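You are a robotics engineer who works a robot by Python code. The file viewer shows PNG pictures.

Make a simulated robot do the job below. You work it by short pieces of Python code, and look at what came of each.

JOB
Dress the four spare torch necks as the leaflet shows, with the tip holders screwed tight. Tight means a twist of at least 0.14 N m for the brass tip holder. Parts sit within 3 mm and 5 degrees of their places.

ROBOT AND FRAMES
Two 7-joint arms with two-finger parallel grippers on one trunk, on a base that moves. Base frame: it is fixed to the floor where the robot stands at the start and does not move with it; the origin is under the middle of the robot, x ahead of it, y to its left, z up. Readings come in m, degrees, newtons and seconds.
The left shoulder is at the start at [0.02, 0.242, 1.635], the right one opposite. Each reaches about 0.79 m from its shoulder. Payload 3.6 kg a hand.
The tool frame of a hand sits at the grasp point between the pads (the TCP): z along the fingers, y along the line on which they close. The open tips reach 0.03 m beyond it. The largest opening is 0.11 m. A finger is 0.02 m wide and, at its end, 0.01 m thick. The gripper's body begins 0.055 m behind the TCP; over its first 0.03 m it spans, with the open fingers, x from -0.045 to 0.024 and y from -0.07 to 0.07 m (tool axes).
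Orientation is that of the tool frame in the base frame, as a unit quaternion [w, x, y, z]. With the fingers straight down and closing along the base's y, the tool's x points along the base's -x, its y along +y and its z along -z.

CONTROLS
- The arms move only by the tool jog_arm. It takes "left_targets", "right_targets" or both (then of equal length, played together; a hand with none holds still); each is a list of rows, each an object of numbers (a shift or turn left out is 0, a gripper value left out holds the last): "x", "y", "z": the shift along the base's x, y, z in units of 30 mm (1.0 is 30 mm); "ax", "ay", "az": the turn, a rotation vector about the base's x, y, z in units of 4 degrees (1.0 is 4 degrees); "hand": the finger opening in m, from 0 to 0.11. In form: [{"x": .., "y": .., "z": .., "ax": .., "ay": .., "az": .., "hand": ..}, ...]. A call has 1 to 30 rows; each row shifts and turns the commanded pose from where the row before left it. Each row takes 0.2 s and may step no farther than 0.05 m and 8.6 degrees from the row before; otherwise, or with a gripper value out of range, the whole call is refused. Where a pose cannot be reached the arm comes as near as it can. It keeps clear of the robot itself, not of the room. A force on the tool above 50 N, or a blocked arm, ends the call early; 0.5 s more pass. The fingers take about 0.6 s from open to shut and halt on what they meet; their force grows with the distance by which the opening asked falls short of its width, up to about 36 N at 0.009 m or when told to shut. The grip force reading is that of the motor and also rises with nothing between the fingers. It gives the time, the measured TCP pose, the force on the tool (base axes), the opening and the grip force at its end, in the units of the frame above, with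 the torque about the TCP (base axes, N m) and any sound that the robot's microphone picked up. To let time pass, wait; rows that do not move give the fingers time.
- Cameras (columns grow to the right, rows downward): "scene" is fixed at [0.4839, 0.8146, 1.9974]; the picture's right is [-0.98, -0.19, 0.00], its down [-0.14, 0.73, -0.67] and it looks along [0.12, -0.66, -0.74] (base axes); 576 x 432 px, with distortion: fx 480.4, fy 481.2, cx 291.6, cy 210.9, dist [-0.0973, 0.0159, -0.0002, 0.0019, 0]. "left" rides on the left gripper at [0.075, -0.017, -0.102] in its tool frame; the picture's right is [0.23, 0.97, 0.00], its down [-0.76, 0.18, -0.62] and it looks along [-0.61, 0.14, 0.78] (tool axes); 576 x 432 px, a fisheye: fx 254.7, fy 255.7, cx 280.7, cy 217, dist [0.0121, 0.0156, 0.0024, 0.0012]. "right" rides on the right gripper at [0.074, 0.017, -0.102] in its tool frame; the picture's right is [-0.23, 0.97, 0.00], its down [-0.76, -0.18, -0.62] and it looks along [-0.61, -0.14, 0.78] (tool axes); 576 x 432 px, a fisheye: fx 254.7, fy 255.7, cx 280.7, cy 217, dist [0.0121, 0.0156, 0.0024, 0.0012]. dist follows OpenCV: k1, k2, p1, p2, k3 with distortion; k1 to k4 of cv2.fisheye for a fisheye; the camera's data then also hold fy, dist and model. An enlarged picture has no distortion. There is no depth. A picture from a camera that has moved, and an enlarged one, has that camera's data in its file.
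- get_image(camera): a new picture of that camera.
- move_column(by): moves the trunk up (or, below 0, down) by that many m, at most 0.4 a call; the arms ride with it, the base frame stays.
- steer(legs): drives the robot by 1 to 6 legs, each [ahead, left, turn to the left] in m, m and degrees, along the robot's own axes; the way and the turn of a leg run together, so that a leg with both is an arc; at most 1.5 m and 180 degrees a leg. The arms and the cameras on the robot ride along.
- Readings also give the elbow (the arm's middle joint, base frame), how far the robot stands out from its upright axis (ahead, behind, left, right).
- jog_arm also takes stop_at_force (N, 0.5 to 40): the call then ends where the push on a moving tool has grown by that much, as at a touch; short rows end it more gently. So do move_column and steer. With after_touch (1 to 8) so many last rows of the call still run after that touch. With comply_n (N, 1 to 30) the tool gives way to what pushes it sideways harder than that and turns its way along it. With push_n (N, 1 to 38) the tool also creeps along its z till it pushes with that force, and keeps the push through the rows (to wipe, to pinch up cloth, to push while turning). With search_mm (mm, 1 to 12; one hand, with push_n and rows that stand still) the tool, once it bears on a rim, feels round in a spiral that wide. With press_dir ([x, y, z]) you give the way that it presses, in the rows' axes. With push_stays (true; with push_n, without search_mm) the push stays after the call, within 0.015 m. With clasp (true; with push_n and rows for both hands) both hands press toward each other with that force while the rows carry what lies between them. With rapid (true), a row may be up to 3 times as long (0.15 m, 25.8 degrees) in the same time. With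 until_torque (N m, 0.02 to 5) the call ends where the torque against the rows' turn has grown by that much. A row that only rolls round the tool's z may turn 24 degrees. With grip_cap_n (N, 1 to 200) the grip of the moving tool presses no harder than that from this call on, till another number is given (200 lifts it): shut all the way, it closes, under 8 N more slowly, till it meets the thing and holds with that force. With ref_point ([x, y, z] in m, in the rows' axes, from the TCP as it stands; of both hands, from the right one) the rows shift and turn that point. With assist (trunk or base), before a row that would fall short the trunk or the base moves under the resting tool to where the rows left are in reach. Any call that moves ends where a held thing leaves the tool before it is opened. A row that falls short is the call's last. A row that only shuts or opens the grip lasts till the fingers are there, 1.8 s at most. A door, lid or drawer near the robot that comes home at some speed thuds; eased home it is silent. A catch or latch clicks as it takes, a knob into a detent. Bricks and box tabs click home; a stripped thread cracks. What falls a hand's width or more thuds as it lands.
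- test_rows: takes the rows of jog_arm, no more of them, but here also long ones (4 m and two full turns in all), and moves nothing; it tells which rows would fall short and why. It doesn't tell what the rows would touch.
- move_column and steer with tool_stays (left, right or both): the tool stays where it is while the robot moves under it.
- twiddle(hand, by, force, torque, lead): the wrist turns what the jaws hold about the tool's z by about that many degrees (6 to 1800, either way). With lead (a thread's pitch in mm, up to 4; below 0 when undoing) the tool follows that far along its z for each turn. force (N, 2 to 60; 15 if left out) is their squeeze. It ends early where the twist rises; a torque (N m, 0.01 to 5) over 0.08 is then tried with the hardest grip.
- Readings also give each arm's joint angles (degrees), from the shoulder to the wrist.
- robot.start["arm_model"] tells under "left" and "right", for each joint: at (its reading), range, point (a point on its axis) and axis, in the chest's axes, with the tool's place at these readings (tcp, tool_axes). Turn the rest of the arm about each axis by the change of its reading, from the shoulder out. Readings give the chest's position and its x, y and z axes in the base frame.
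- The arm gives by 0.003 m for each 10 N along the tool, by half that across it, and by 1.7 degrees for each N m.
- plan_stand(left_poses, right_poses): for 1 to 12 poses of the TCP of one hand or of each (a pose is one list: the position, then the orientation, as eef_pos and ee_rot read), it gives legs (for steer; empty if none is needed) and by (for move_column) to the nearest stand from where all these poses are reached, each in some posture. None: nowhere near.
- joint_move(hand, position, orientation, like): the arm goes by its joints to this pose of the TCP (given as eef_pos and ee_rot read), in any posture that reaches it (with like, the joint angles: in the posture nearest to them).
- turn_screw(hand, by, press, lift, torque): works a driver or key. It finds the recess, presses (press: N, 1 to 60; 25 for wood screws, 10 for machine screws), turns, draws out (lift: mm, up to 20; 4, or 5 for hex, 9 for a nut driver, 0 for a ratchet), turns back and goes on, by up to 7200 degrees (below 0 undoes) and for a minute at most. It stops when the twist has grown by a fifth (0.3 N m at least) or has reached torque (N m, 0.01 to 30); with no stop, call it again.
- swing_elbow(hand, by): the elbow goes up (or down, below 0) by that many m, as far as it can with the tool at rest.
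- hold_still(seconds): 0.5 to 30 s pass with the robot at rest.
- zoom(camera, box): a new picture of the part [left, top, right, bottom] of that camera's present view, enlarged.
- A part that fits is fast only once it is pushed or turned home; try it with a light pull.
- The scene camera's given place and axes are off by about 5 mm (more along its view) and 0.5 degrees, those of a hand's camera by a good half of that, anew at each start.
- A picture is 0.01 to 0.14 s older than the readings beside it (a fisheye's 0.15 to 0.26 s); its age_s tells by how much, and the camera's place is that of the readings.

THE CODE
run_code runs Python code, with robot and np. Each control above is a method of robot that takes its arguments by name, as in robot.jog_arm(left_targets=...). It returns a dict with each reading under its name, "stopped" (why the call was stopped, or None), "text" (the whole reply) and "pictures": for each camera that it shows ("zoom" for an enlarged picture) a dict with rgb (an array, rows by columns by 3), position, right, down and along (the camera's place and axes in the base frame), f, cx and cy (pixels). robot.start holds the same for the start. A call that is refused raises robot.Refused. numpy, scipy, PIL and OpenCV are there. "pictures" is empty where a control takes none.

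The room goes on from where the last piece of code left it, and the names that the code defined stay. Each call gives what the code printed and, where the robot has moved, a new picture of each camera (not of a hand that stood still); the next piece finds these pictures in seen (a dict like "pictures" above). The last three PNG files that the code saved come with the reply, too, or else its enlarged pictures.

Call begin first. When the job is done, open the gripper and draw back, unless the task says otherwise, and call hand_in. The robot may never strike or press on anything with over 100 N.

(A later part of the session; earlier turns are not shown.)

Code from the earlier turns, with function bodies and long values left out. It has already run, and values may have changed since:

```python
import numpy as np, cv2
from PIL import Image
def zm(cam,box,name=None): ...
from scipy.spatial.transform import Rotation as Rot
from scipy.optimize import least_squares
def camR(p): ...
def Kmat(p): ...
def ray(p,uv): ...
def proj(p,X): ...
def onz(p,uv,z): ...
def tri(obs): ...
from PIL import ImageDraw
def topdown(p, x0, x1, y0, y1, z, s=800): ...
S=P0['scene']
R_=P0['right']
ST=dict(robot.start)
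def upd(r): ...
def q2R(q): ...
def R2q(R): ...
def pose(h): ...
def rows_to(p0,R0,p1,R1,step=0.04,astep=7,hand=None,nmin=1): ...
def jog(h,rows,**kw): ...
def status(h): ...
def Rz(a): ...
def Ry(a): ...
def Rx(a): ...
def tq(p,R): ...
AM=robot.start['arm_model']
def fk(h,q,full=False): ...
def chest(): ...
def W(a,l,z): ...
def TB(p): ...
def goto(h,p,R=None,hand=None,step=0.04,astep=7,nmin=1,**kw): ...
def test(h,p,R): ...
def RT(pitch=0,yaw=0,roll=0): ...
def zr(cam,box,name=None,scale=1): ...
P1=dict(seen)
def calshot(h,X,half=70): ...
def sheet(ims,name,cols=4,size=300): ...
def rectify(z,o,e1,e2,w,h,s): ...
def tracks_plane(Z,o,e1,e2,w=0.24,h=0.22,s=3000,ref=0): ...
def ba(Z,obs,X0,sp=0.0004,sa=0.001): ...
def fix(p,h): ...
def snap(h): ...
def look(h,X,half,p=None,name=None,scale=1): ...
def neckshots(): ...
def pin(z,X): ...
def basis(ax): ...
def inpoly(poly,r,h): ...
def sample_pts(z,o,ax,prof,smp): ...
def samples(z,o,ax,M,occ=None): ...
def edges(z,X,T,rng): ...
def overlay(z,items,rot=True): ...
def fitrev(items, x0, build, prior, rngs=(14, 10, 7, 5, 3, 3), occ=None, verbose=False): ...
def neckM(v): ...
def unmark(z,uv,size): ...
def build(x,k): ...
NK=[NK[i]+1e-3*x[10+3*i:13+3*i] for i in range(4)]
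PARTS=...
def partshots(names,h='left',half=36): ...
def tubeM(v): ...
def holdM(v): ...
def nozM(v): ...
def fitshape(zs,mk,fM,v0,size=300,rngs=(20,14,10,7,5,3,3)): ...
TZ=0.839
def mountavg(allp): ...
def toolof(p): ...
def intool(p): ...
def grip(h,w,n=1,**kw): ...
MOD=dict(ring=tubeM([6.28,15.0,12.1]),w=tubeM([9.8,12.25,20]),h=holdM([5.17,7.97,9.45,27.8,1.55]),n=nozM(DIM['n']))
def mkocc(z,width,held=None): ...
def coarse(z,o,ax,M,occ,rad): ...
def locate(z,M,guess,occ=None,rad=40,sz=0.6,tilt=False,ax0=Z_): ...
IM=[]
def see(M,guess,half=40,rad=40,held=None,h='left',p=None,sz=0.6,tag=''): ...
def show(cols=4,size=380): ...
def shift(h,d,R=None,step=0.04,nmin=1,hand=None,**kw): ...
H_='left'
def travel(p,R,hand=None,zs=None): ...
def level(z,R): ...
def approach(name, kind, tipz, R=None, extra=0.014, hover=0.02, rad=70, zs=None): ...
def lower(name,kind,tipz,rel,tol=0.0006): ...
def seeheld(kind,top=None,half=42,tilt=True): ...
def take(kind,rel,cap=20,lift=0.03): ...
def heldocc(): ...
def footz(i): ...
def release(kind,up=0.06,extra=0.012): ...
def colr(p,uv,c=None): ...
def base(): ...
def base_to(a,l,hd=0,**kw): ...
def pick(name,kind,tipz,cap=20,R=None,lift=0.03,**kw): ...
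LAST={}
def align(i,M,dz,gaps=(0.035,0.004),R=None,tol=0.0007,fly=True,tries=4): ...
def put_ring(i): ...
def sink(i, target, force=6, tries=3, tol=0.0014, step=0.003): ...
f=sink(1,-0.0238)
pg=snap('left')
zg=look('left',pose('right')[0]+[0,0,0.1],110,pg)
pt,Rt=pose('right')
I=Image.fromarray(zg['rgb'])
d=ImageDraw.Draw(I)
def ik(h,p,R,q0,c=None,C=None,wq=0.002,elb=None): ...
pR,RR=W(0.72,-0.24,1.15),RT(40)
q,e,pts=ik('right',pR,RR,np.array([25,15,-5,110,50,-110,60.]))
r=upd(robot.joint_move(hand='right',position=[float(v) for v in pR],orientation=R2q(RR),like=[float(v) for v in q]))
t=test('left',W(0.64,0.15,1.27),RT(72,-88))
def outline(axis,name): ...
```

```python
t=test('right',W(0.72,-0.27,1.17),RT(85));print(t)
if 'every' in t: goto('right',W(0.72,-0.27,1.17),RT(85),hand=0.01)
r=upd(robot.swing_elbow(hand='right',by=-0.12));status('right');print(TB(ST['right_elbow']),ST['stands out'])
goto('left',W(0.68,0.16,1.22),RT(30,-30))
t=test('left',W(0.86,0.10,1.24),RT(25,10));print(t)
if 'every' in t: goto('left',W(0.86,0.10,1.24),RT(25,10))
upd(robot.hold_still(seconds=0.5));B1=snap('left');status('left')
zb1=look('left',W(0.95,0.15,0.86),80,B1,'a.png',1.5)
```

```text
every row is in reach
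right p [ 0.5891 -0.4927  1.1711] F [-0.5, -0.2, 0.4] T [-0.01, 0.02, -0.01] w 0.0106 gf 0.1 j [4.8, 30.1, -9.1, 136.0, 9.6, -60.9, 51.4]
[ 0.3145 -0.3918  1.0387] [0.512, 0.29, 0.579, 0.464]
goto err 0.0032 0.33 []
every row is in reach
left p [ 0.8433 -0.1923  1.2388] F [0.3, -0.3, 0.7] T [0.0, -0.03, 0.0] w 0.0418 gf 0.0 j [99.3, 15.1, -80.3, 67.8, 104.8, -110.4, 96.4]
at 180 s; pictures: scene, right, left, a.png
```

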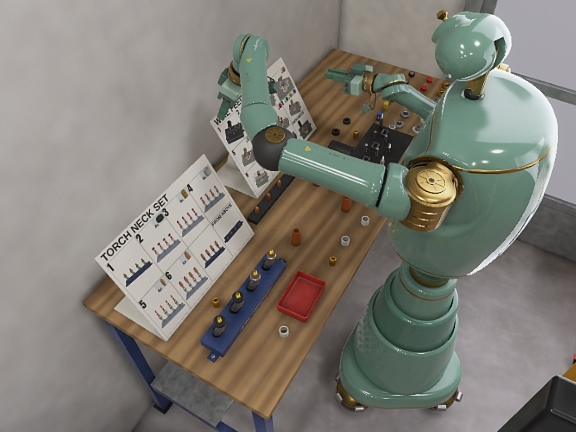

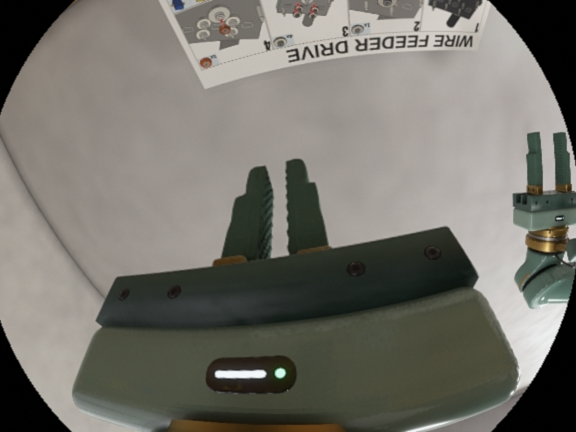

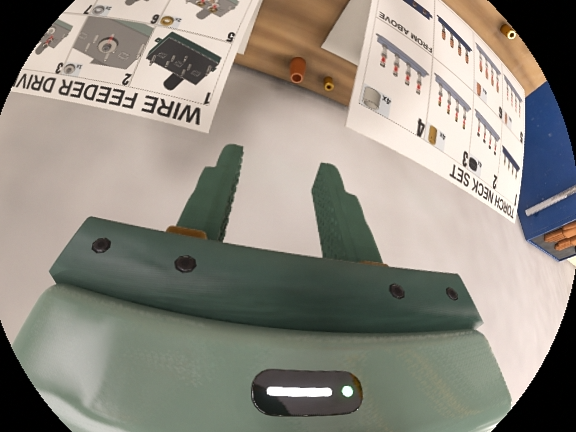

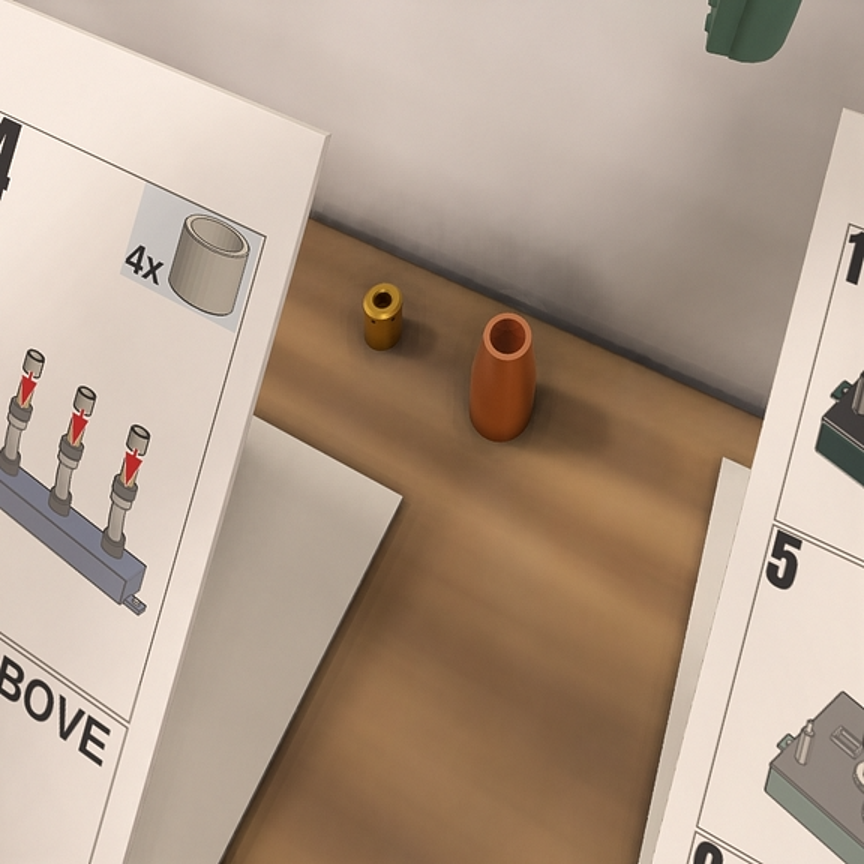

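```python
def um(z,uv,size=864): return unmark(z,uv,size)
PARTS['h4']=onz(zb1,um(zb1,(383,299)),TZ+0.028);PARTS['n4']=onz(zb1,um(zb1,(507,336)),TZ+0.0565)
print('h4',TB(PARTS['h4']),'n4',TB(PARTS['n4']))
for n,uv in dict(back1=(312,216),back2=(757,416),footT=(402,496),footT2=(222,860),footW=(723,458),footW2=(638,860)).items(): print(n,TB(onz(zb1,um(zb1,uv),TZ)))
t=test('left',W(0.85,0.02,1.22),RT(22,25));print(t)
if 'every' in t: goto('left',W(0.85,0.02,1.22),RT(22,25))
upd(robot.hold_still(seconds=0.5));B2=snap('left');status('left')
zb2=look('left',W(0.95,0.15,0.90),95,B2,'a.png',1.5)
```

```text
h4 [1.0058 0.222  0.867 ] n4 [0.9978 0.1524 0.8955]
back1 [1.0475 0.2946 0.839 ]
back2 [1.0459 0.0363 0.839 ]
footT [0.9473 0.1762 0.839 ]
footT2 [0.8322 0.1764 0.839 ]
footW [1.0207 0.0477 0.839 ]
footW2 [0.8856 0.0475 0.839 ]
every row is in reach
left p [ 0.8101 -0.2615  1.2205] F [0.5, -0.9, -0.3] T [-0.01, 0.01, 0.0] w 0.0418 gf 0.1 j [100.7, -2.5, -84.6, 49.2, 108.8, -114.6, 113.1]
at 182 s; pictures: scene, left, a.png
```

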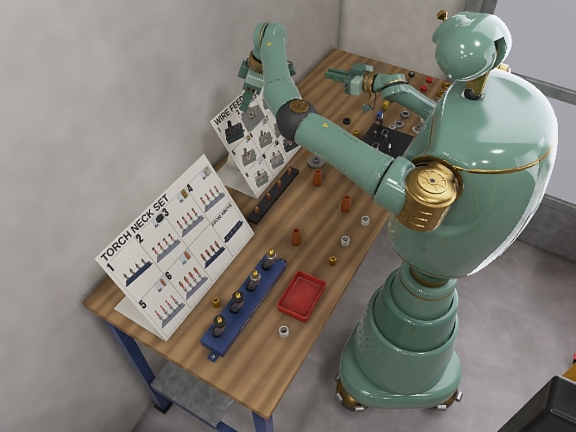

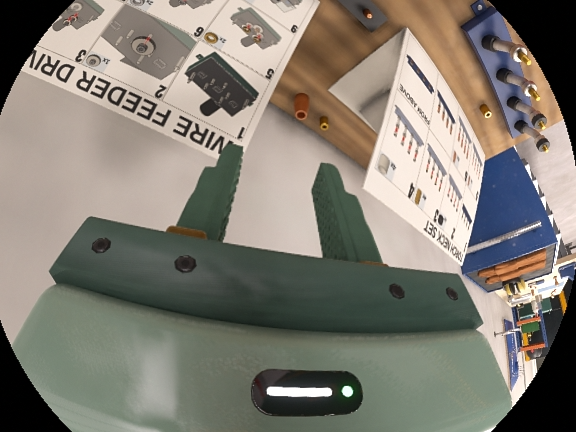

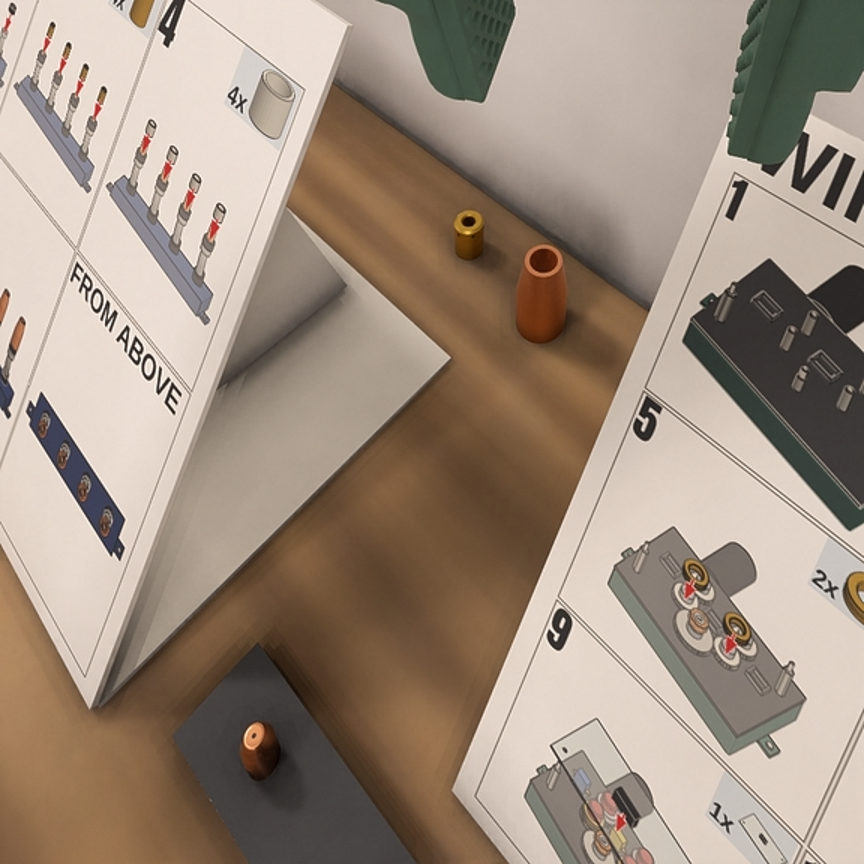

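```python
X,e=tri([(zb1,um(zb1,(330,135))),(zb2,um(zb2,(353,27)))]);print('T top right',TB(X),e)
X,e=tri([(zb1,um(zb1,(845,108))),(fix(P1['left'],'left'),(141,183))]);print('W top left',TB(X),e)
print('W top left ray',[TB(zb1['position']+t*ray(zb1,um(zb1,(845,108)))) for t in(0.25,0.3,0.35)])
for n,uv,z_ in [('T bot',(92,708),TZ),('prop',(347,286),TZ+0.002),('prop2',(222,386),TZ+0.002),('W bot',(453,792),TZ),('h4',(468,220),TZ+0.028),('n4',(543,260),TZ+0.0565),('tip',(255,736),0.88)]: print(n,TB(onz(zb2,um(zb2,uv),z_)))
goto('left',W(0.66,0.15,1.16),RT(15))
base_to(0.26,-0.42)
status('left')
t=test('left',W(0.70,-0.42,1.10),RT(12));print(t,TB(pose('right')[0]))
```

```text
T top right [0.9085 0.1777 1.0993] [0.0003 0.0003]
W top left [0.9872 0.0307 1.0819] [0.0182 0.0182]
W top left ray [array([0.9463, 0.0504, 1.1328]), array([0.9834, 0.0466, 1.0995]), array([1.0206, 0.0428, 1.0663])]
T bot [0.7554 0.1783 0.839 ]
prop [0.938  0.2572 0.841 ]
prop2 [0.857  0.2579 0.841 ]
W bot [0.8291 0.0462 0.839 ]
h4 [1.0067 0.2213 0.867 ]
n4 [0.9989 0.1515 0.8955]
tip [0.7889 0.1059 0.88  ]
base [ 0.2581 -0.425  -0.7   ] chest [ 0.2781 -0.4217  1.3131] out [0.512, 0.293, 0.493, 0.463]
left p [ 0.5463 -0.4857  1.16  ] F [-0.1, 0.9, 0.9] T [-0.02, -0.01, -0.01] w 0.0418 gf 0.2 j [92.9, 41.7, -83.5, 122.1, 115.0, -113.4, 116.9]
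every row is in reach [ 0.7334 -0.6963  1.1704]
at 187 s; pictures: scene, right, left
```

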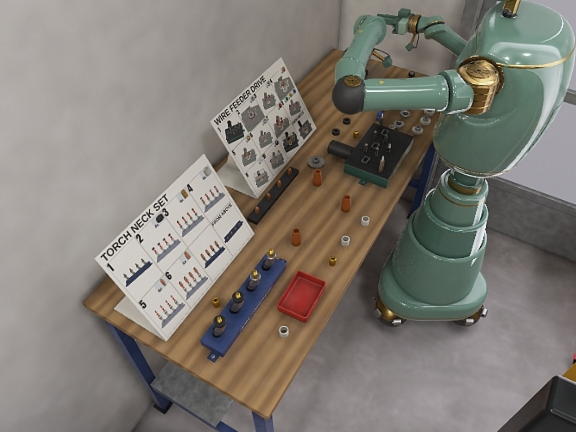

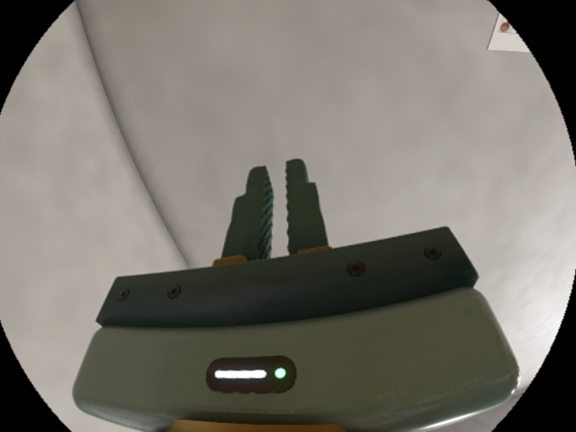

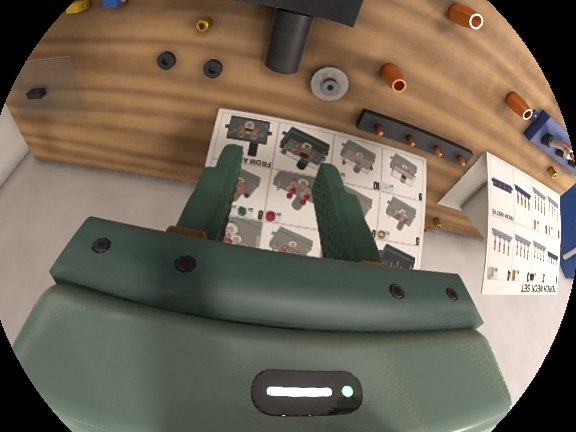

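```python
goto('left',W(0.66,-0.40,1.10),RT(5))
upd(robot.hold_still(seconds=0.5));F1=snap('left')
zf1=look('left',W(0.65,-0.44,0.87),100,F1,'a.png',1.5)
t=test('left',W(0.62,-0.50,1.09),RT(5));print(t)
if 'every' in t: goto('left',W(0.62,-0.50,1.09),RT(5))
upd(robot.hold_still(seconds=0.5));F2=snap('left');status('left')
zf2=look('left',W(0.62,-0.48,0.87),100,F2,'b.png',1.5)
```

```text
every row is in reach
left p [ 0.4202 -0.6791  1.0896] F [0.6, -0.9, -0.4] T [0.02, 0.0, 0.01] w 0.0418 gf 0.0 j [89.0, 0.3, -91.5, 96.5, 115.5, -109.0, 131.8]
at 190 s; pictures: scene, left, a.png, b.png
```

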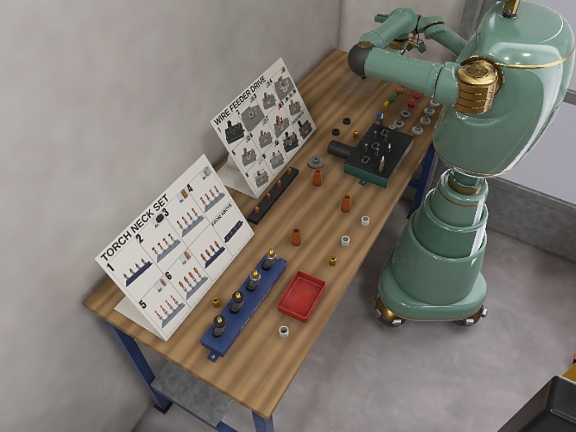

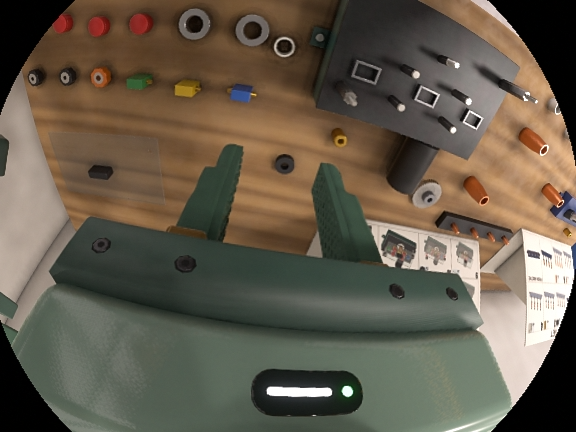

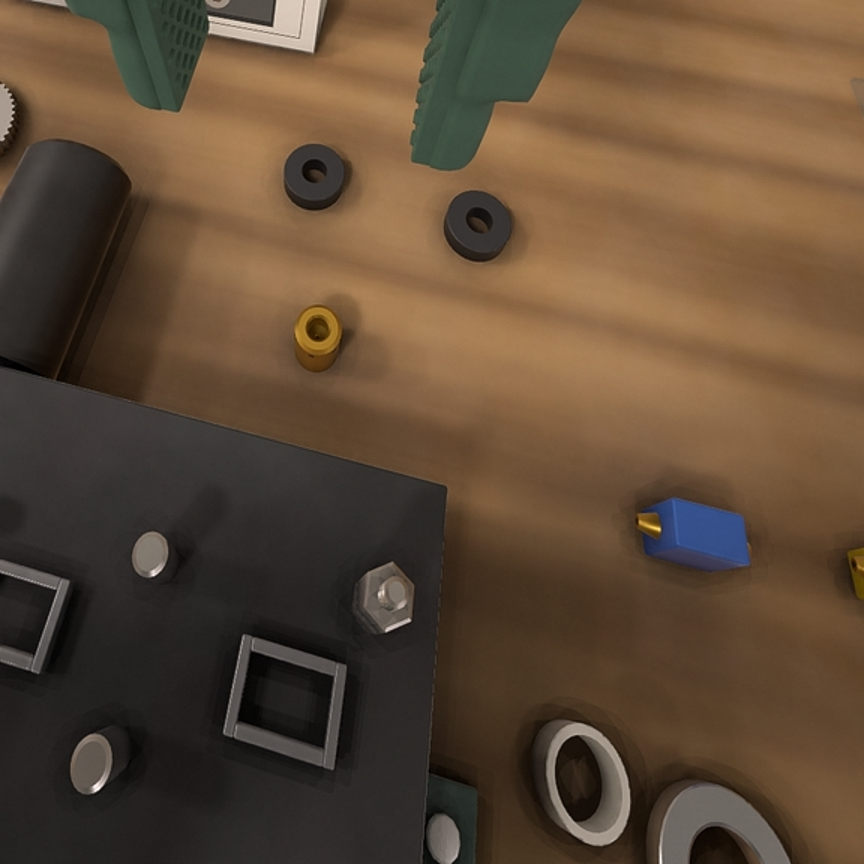

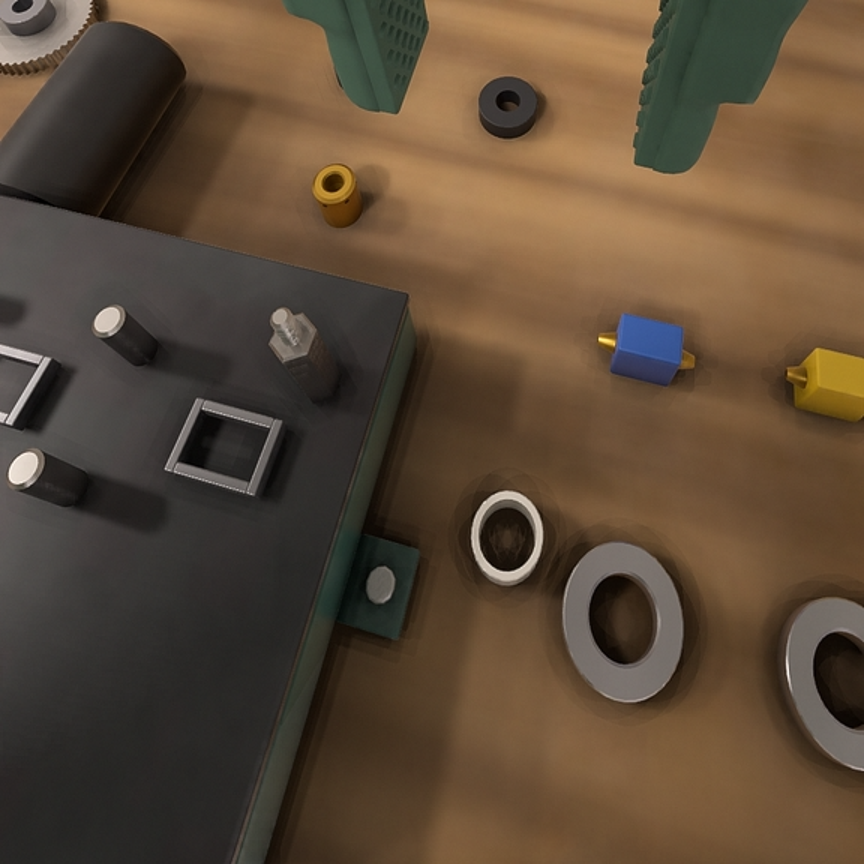

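```python
for n,a,b in [('post',(392,595),(281,318)),('corner',(447,486),(408,293)),('pin',(150,554),(109,321)),('h3',(318,328),(334,183)),('w4',(587,786),(508,530)),('ring4',(479,220),(507,100)),('blue',(690,510),(650,325))]:
    X,e=tri([(zf1,um(zf1,a)),(zf2,um(zf2,b))]);print(n,TB(X),e)
PARTS['ring3']=onz(zf1,um(zf1,(315,171)),TZ+0.012);PARTS['ring4']=onz(zf1,um(zf1,(479,220)),TZ+0.012)
PARTS['h3']=onz(zf2,um(zf2,(334,183)),TZ+0.028);PARTS['w4']=onz(zf2,um(zf2,(508,530)),TZ+0.020)
print('washer',TB(onz(zf2,um(zf2,(623,619)),TZ+0.012)),TB(onz(zf2,um(zf2,(563,600)),TZ+0.012)))
for k in('ring3','ring4','h3','w4'): print(k,TB(PARTS[k]))
print(test('left',PARTS['ring3']+[0,0,0.02],RT(0)),test('left',PARTS['ring4']+[0,0,0.02],RT(0)))
```

```text
post [ 0.6025 -0.437   0.9547] [0.0002 0.0002]
corner [ 0.6372 -0.4571  0.8908] [0.0005 0.0005]
pin [ 0.598  -0.3726  0.9212] [0.0003 0.0003]
h3 [ 0.6827 -0.4052  0.865 ] [0.0006 0.0006]
w4 [ 0.5793 -0.5082  0.862 ] [0.0006 0.0006]
ring4 [ 0.7486 -0.4686  0.8539] [0.0005 0.0005]
blue [ 0.656  -0.5487  0.8584] [0.0006 0.0006]
washer [ 0.5667 -0.5503  0.851 ] [ 0.567  -0.5303  0.851 ]
ring3 [ 0.7573 -0.3892  0.851 ]
ring4 [ 0.7505 -0.4692  0.851 ]
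h3 [ 0.6813 -0.4057  0.867 ]
w4 [ 0.5802 -0.5084  0.859 ]
every row is in reach every row is in reach
at 190 s; pictures: scene
```

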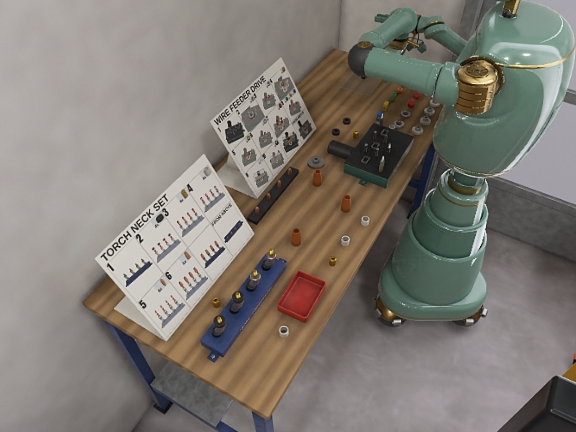

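```python
print('motor edge',TB(onz(zf1,um(zf1,(131,187)),0.865)),TB(onz(zf2,um(zf2,(186,70)),0.865)))
assert TB(onz(zf1,um(zf1,(131,187)),0.865))[1]>-0.345
pick('ring3','ring',0.002,extra=0.012)
show()
```

```text
motor edge [ 0.7233 -0.3091  0.865 ] [ 0.7216 -0.3108  0.865 ]
ring3 at [ 0.7562 -0.3888  0.8506] rel mm [ -1.0525   0.7497 -49.5351] {'inl': 0.96, 'rms': 0.33, 'n': 203}
ring3 at [ 0.7561 -0.3896  0.8512] rel mm [  0.0491   0.3734 -49.0719] {'inl': 0.97, 'rms': 0.37, 'n': 204}
ring3 low at [ 0.7571 -0.3895  0.8522] rel mm [  0.6778  -0.5266 -19.212 ] {'inl': 0.95, 'rms': 0.42, 'n': 204}
ring3 low at [ 0.7549 -0.3894  0.8519] rel mm [ -0.441    0.2747 -18.1851] {'inl': 0.39, 'rms': 0.63, 'n': 204}
ring3 low at [ 0.7569 -0.3888  0.8513] rel mm [ -0.202   -0.5041 -21.573 ] {'inl': 0.95, 'rms': 0.39, 'n': 204}
left p [ 0.5842 -0.6185  0.8729] F [-0.1, -0.2, 0.0] T [0.01, 0.0, 0.02] w 0.0418 gf 0.1 j [63.1, 4.7, -86.5, 54.4, 89.6, -87.6, 78.9]
left p [ 0.5849 -0.6179  0.8737] F [-0.5, -0.3, 2.4] T [0.0, 0.01, -0.01] w 0.0289 gf 17.3 j [63.0, 4.8, -86.1, 54.4, 89.9, -87.5, 78.5]
held top [ 0.682   0.2858 22.4027] foot [ 0.6354  0.2579 34.4026] tilt [0.2223 0.1331] {'inl': 0.99, 'rms': 0.33, 'n': 165} w 0.0289 gf 18.0
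at 202 s; pictures: scene, left, a.png
```

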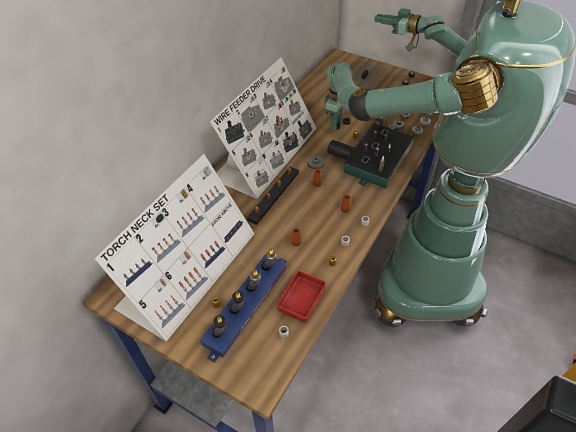

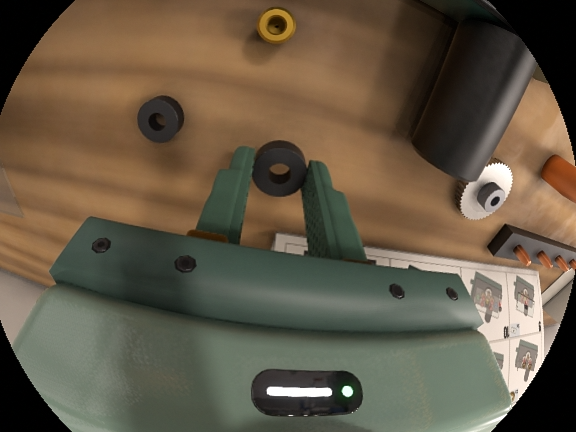

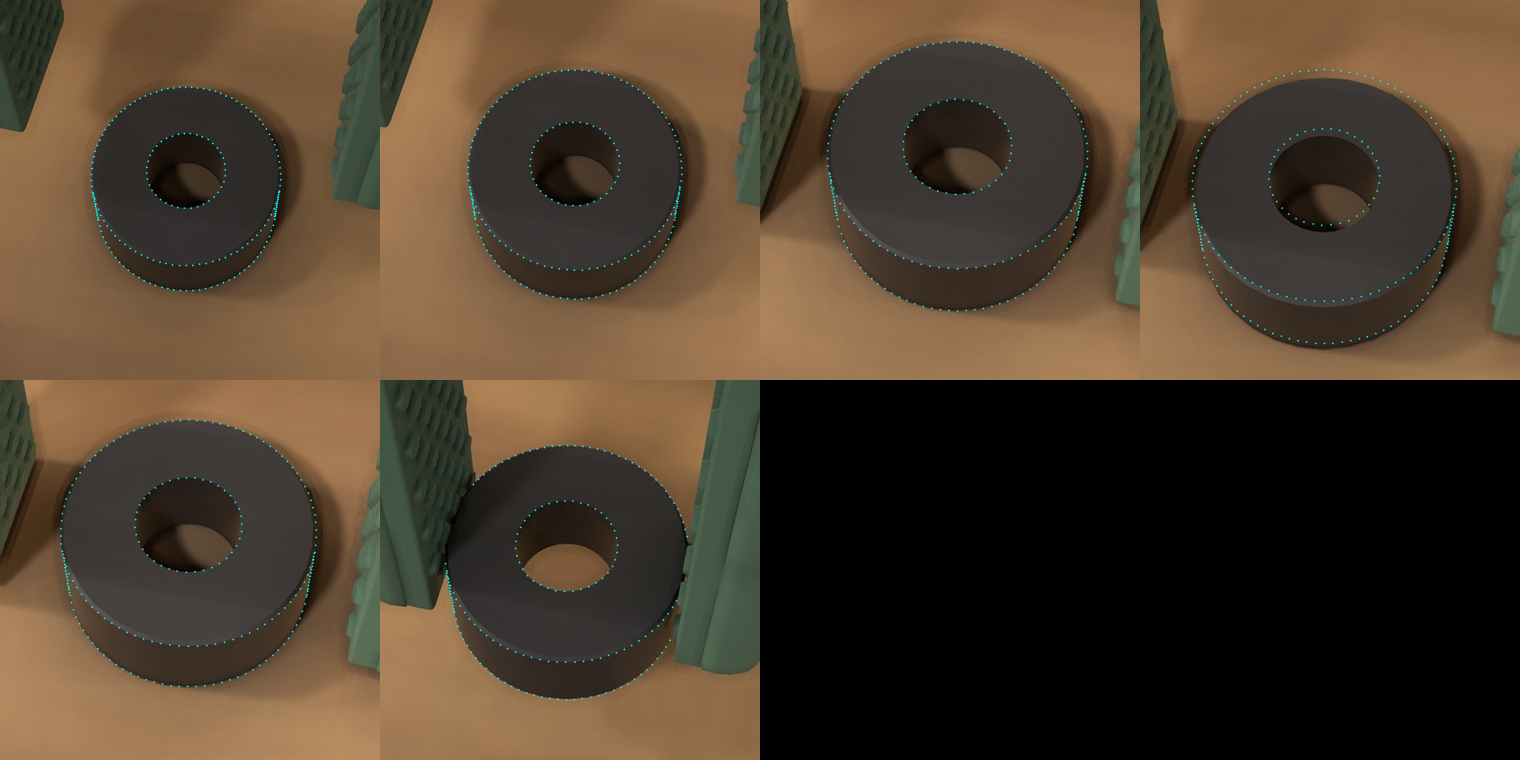

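```python
def see(M,guess,half=40,rad=40,held=None,h='left',p=None,sz=0.6,tag='',minl=0.7):
    if p is None:
        upd(robot.hold_still(seconds=0.5));p=snap(h)
    pr=np.array(M['prof']);z=look(h,np.array(guess)+[0,0,pr[:,1].min()/2e3],half,p)
    occ=mkocc(z,ST[h+'_grip_width'],held);best=None
    for r_ in(max(rad,30),max(2*rad,70)):
        c=locate(z,M,guess,occ,r_,sz)
        if best is None or c[2]['inl']>best[2]['inl']: best=c
        if best[2]['inl']>=minl: break
    X,ax,info,ov=best;IM.append(ov)
    pt,Rt=toolof(z);print(tag,'at',TB(X),'rel mm',(TB(X-pt)*1e3).round(2),info['inl'],info['n'])
    if info['inl']<0.5: show();raise RuntimeError('poor fit')
    return X,X-pt,z
def put_ring(i):
    gap=align(i,MOD['neck'],0)
    shift(H_,LAST['d']+[0,0,-gap-0.004],step=0.004,stop_at_force=6)
    f=sink(i,-0.0238)
    if f>-0.0222: show();raise RuntimeError('not down')
    release('ring',0.045)
    X,rel,z=see(MOD['ring'],NK[i]+[0,0,-0.012],rad=20,sz=1.5,tag='ring on %d'%i);print(TB(X-NK[i])*1e3)
def carry_pose():
    b=base();travel(W(b[0]+0.40,b[1]+0.16,1.08),RT(0))
carry_pose();base_to(0.23,0.0)
put_ring(2);show()
```

```text
goto err 0.0031 0.24 []
base [0.2274 0.0021 0.    ] chest [0.2459 0.0035 1.3132] out [0.512, 0.289, 0.491, 0.463]
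neck2 at [0.6278 0.3565 0.9633] rel mm [  0.99   0.44 -70.11] 0.9 168
    off mm [ 1.5516  0.1939 -0.7019] tilt [-0.3403  0.1636]
neck2 at [0.6288 0.3567 0.9632] rel mm [ -0.23   1.44 -37.51] 0.96 103
    off mm [0.4108 1.1484 0.8963] tilt [-0.2212  0.07  ]
neck2 at [0.6281 0.3583 0.9624] rel mm [ -0.13   0.32 -36.95] 0.95 102
    off mm [0.5418 0.0306 1.4521] tilt [-0.1649  0.0742]
foot vs stud top mm [ 1.127  -0.2859 -3.4213] F [-0.2112 -0.6045  0.5   ]
foot vs stud top mm [  1.1936   0.0833 -24.1272] F [1.3989 1.4468 2.6   ]
ring on 2 at [0.6279 0.3578 0.9502] rel mm [ -1.01  -0.34 -65.62] 0.88 203
[  0.3841   0.9788 -13.0218]
at 219 s; pictures: scene, right, left, a.png
```

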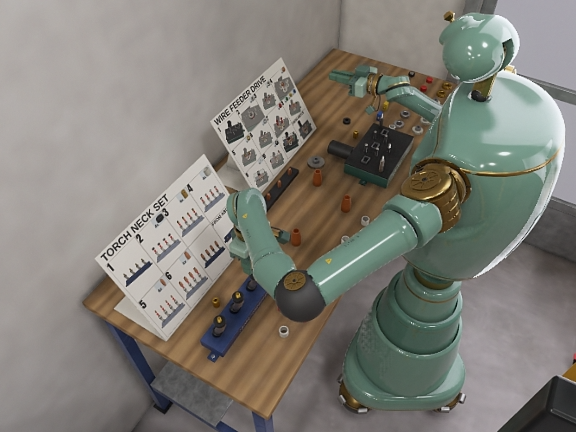

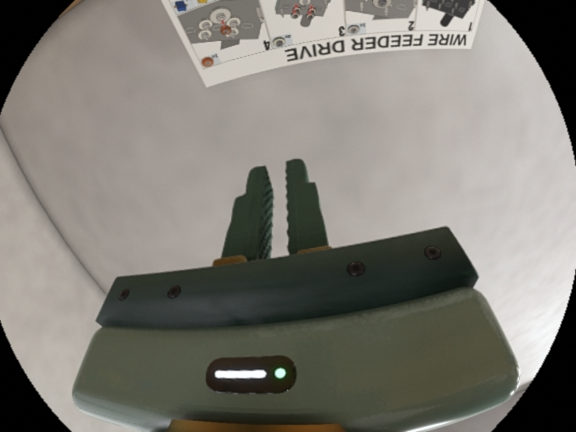

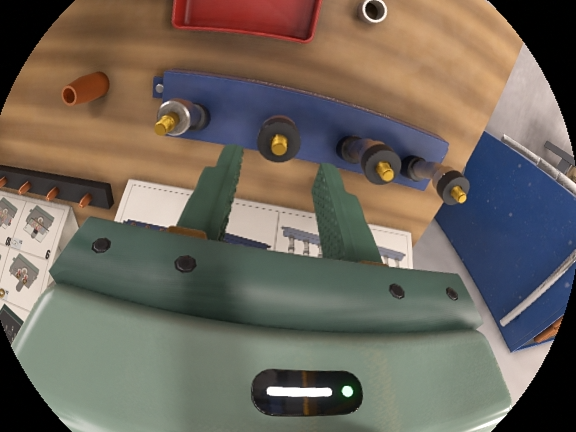

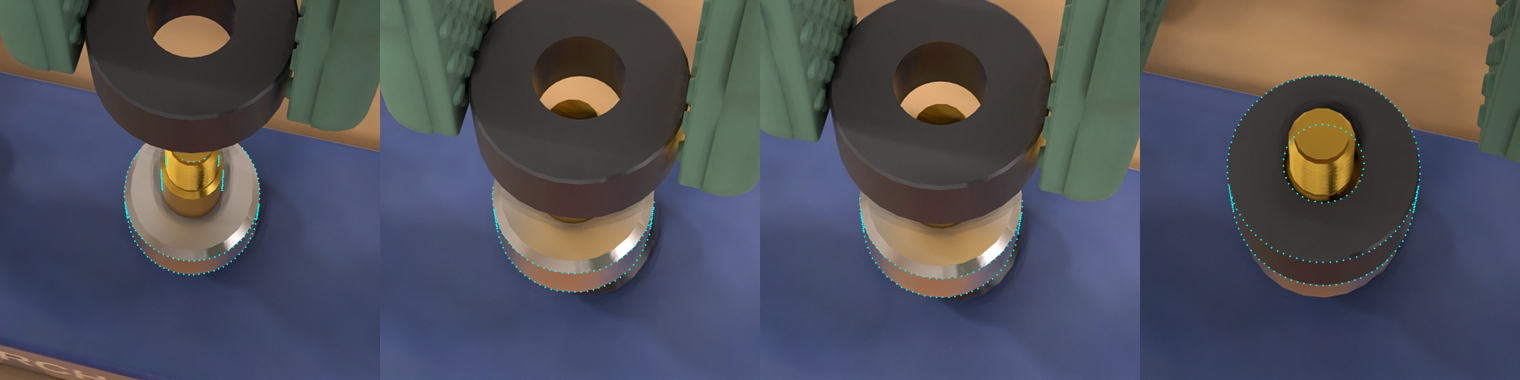

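```python
carry_pose();base_to(0.27,-0.44)
pick('ring4','ring',0.002,extra=0.012)
show()
```

```text
base [ 0.2694 -0.447  -0.6   ] chest [ 0.2878 -0.445   1.3138] out [0.512, 0.292, 0.491, 0.463]
ring4 at [ 0.7502 -0.4695  0.8526] rel mm [ -2.17   1.67 -50.48] 0.97 203
ring4 at [ 0.7483 -0.4688  0.851 ] rel mm [ -0.22  -0.21 -50.67] 0.98 204
ring4 low at [ 0.7492 -0.4681  0.8517] rel mm [ -0.14  -1.64 -18.75] 0.94 203
ring4 low at [ 0.7504 -0.4699  0.851 ] rel mm [ -0.3    0.71 -20.17] 0.92 204
left p [ 0.5517 -0.6925  0.8697] F [0.0, -0.1, 0.1] T [0.0, 0.02, 0.02] w 0.0419 gf 0.0 j [63.1, -4.4, -88.5, 48.2, 89.2, -86.7, 81.7]
left p [ 0.5514 -0.691   0.8713] F [0.2, 0.0, 1.0] T [-0.01, -0.02, -0.03] w 0.0282 gf 17.6 j [63.1, -4.4, -88.4, 48.2, 89.3, -86.8, 81.7]
held top [-0.157   0.238  20.5596] foot [-0.0869  0.2773 32.5593] tilt [-0.3347 -0.1878] {'inl': 0.99, 'rms': 0.33, 'n': 148} w 0.0282 gf 18.1
at 235 s; pictures: scene, right, left, a.png
```

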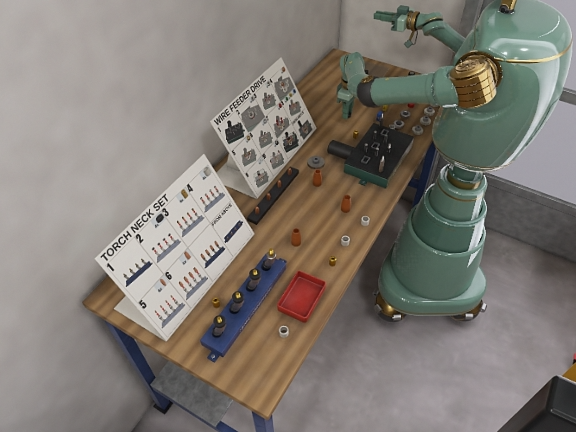

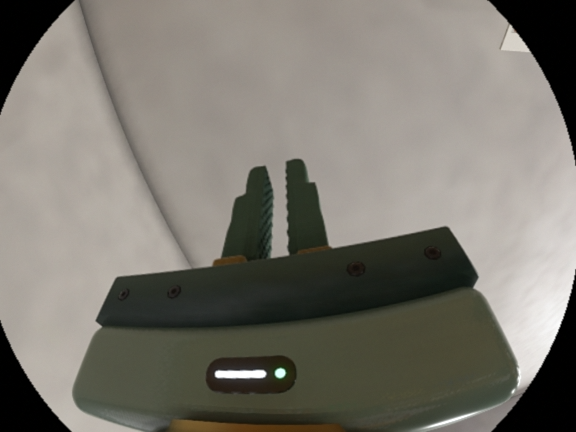

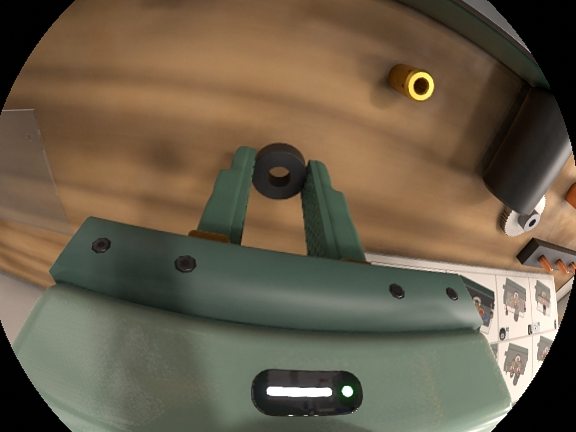

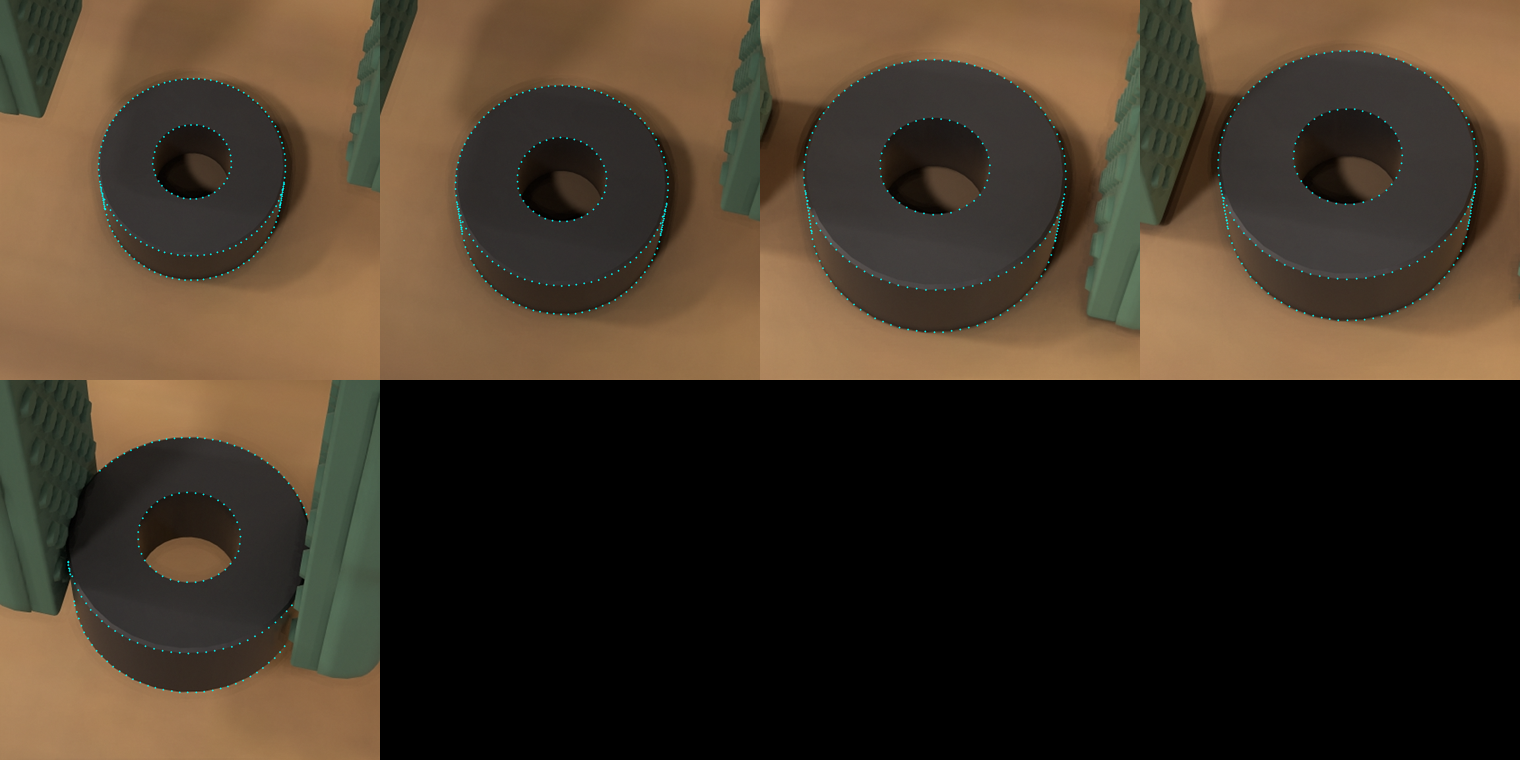

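```python
carry_pose();base_to(0.21,0.02)
put_ring(3);show()
```

```text
base [0.2082 0.0182 0.    ] chest [0.2273 0.0214 1.3125] out [0.512, 0.29, 0.49, 0.463]
neck3 at [0.6266 0.2765 0.9631] rel mm [  0.28   0.51 -67.14] 0.89 183
    off mm [0.1214 0.1946 0.4178] tilt [ 0.2053 -0.2619]
neck3 at [0.6276 0.2773 0.9637] rel mm [  1.35   0.44 -36.12] 0.94 102
    off mm [1.1695 0.1481 0.4422] tilt [ 0.1713 -0.2176]
neck3 at [0.6282 0.2771 0.9628] rel mm [ -0.93  -0.47 -33.88] 0.95 104
    off mm [-1.0724 -0.7188  2.6777] tilt [ 0.2369 -0.1438]
neck3 at [0.6273 0.2776 0.9634] rel mm [  0.38   0.94 -38.02] 0.96 106
    off mm [ 0.2412  0.6583 -1.456 ] tilt [ 0.2473 -0.1874]
neck3 at [0.6276 0.2775 0.9638] rel mm [  0.02   1.09 -35.51] 0.93 104
    off mm [-0.0557  0.8285  1.048 ] tilt [ 0.3495 -0.165 ]
foot vs stud top mm [ 0.6979  0.0372 -3.5352] F [-0.5102  0.2444 -0.2   ]
STOPPED: stopped in row 8 (left hand): the force on the tool changed by as much as was asked; the commanded pose now lies on the row's line, as far along as the tool got
foot vs stud top mm [  0.4493   0.827  -24.9828] F [-0.4663 -0.4823  2.5   ]
ring on 3 at [0.627  0.2764 0.9494] rel mm [ -0.53  -0.79 -65.02] 0.88 203
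[ -0.4976  -0.7936 -13.9747]
at 256 s; pictures: scene, right, left, a.png
```

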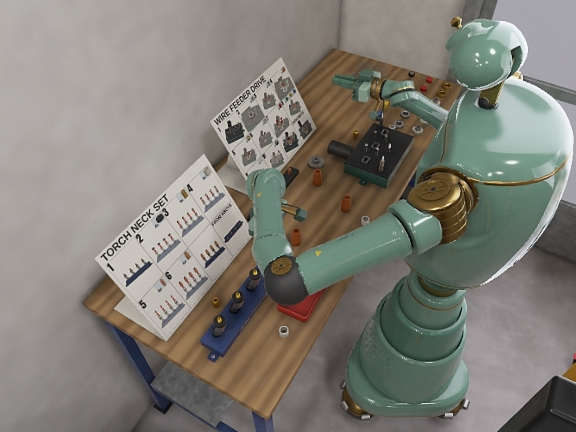

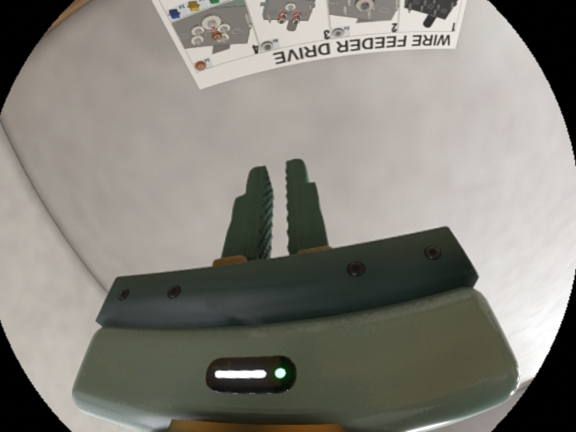

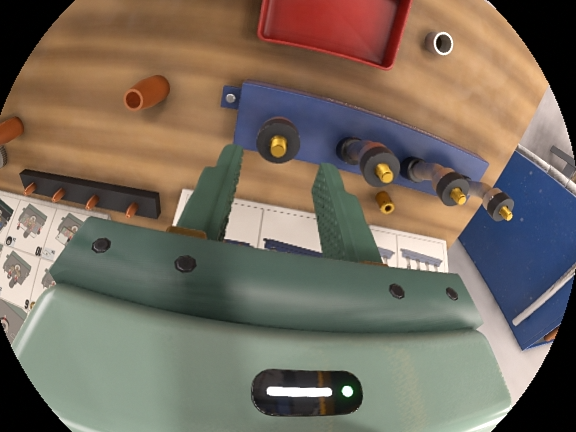

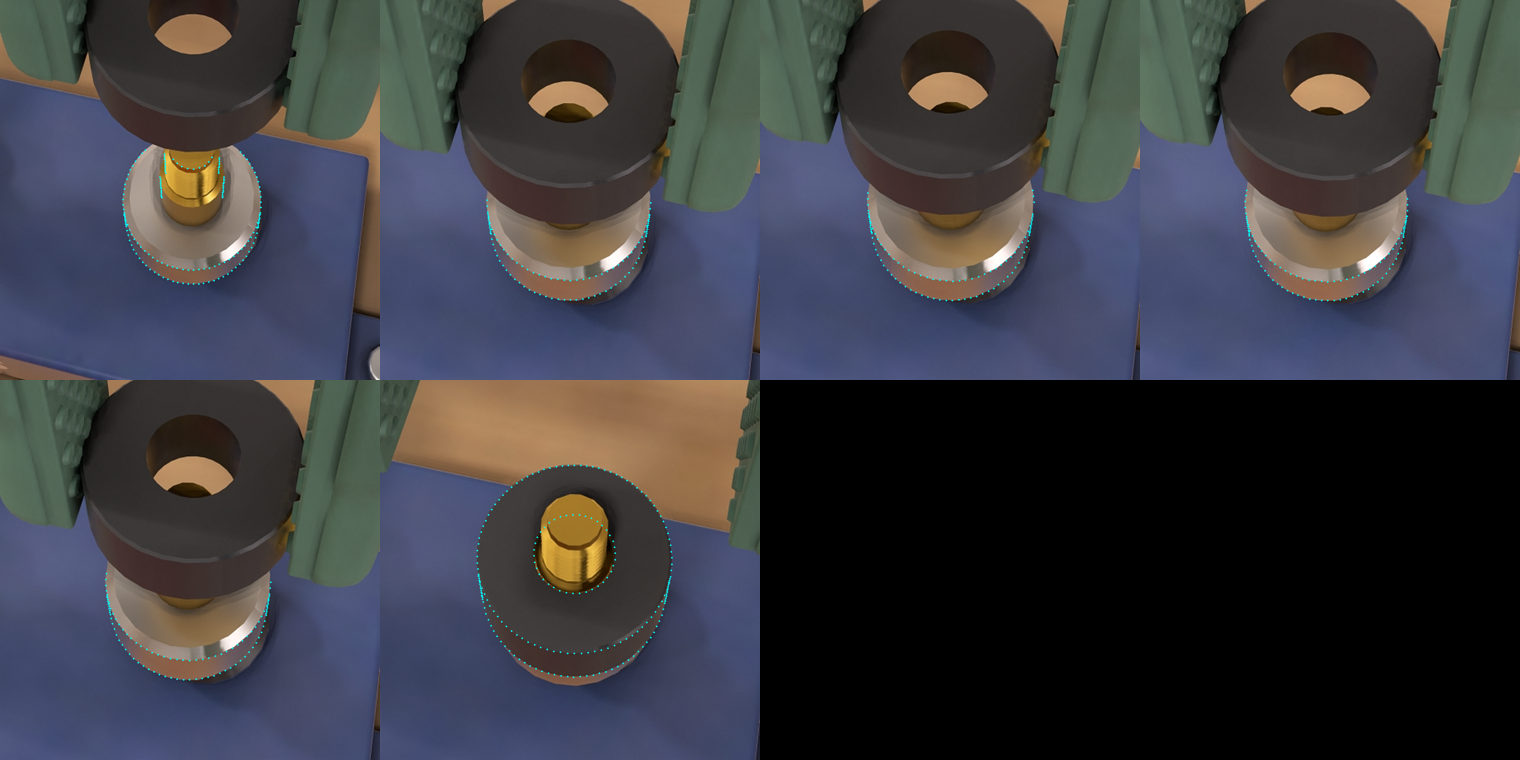

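```python
PARTS['h1'][2]=TZ+0.028
base_to(0.22,0.12)
Rh=RT(0,8)
rel=approach('h1','h',0.009,R=Rh,extra=0.012,hover=0.045)
p=snap('left');zz=look('left',PARTS['h1']+W(-0.02,0,-0.01),90,p,'b.png',1.2)
show()
```

```text
base [ 0.2156  0.1233 -0.5   ] chest [0.2391 0.1211 1.3138] out [0.512, 0.29, 0.545, 0.464]
goto err 0.0036 0.32 []
goto err 0.0030 0.18 []
h1 at [0.7097 0.4389 0.867 ] rel mm [ -5.22  -0.32 -78.04] 0.95 233
h1 at [0.7103 0.4383 0.8687] rel mm [  0.13   0.67 -77.87] 0.97 233
at 262 s; pictures: scene, right, left, b.png, a.png
```

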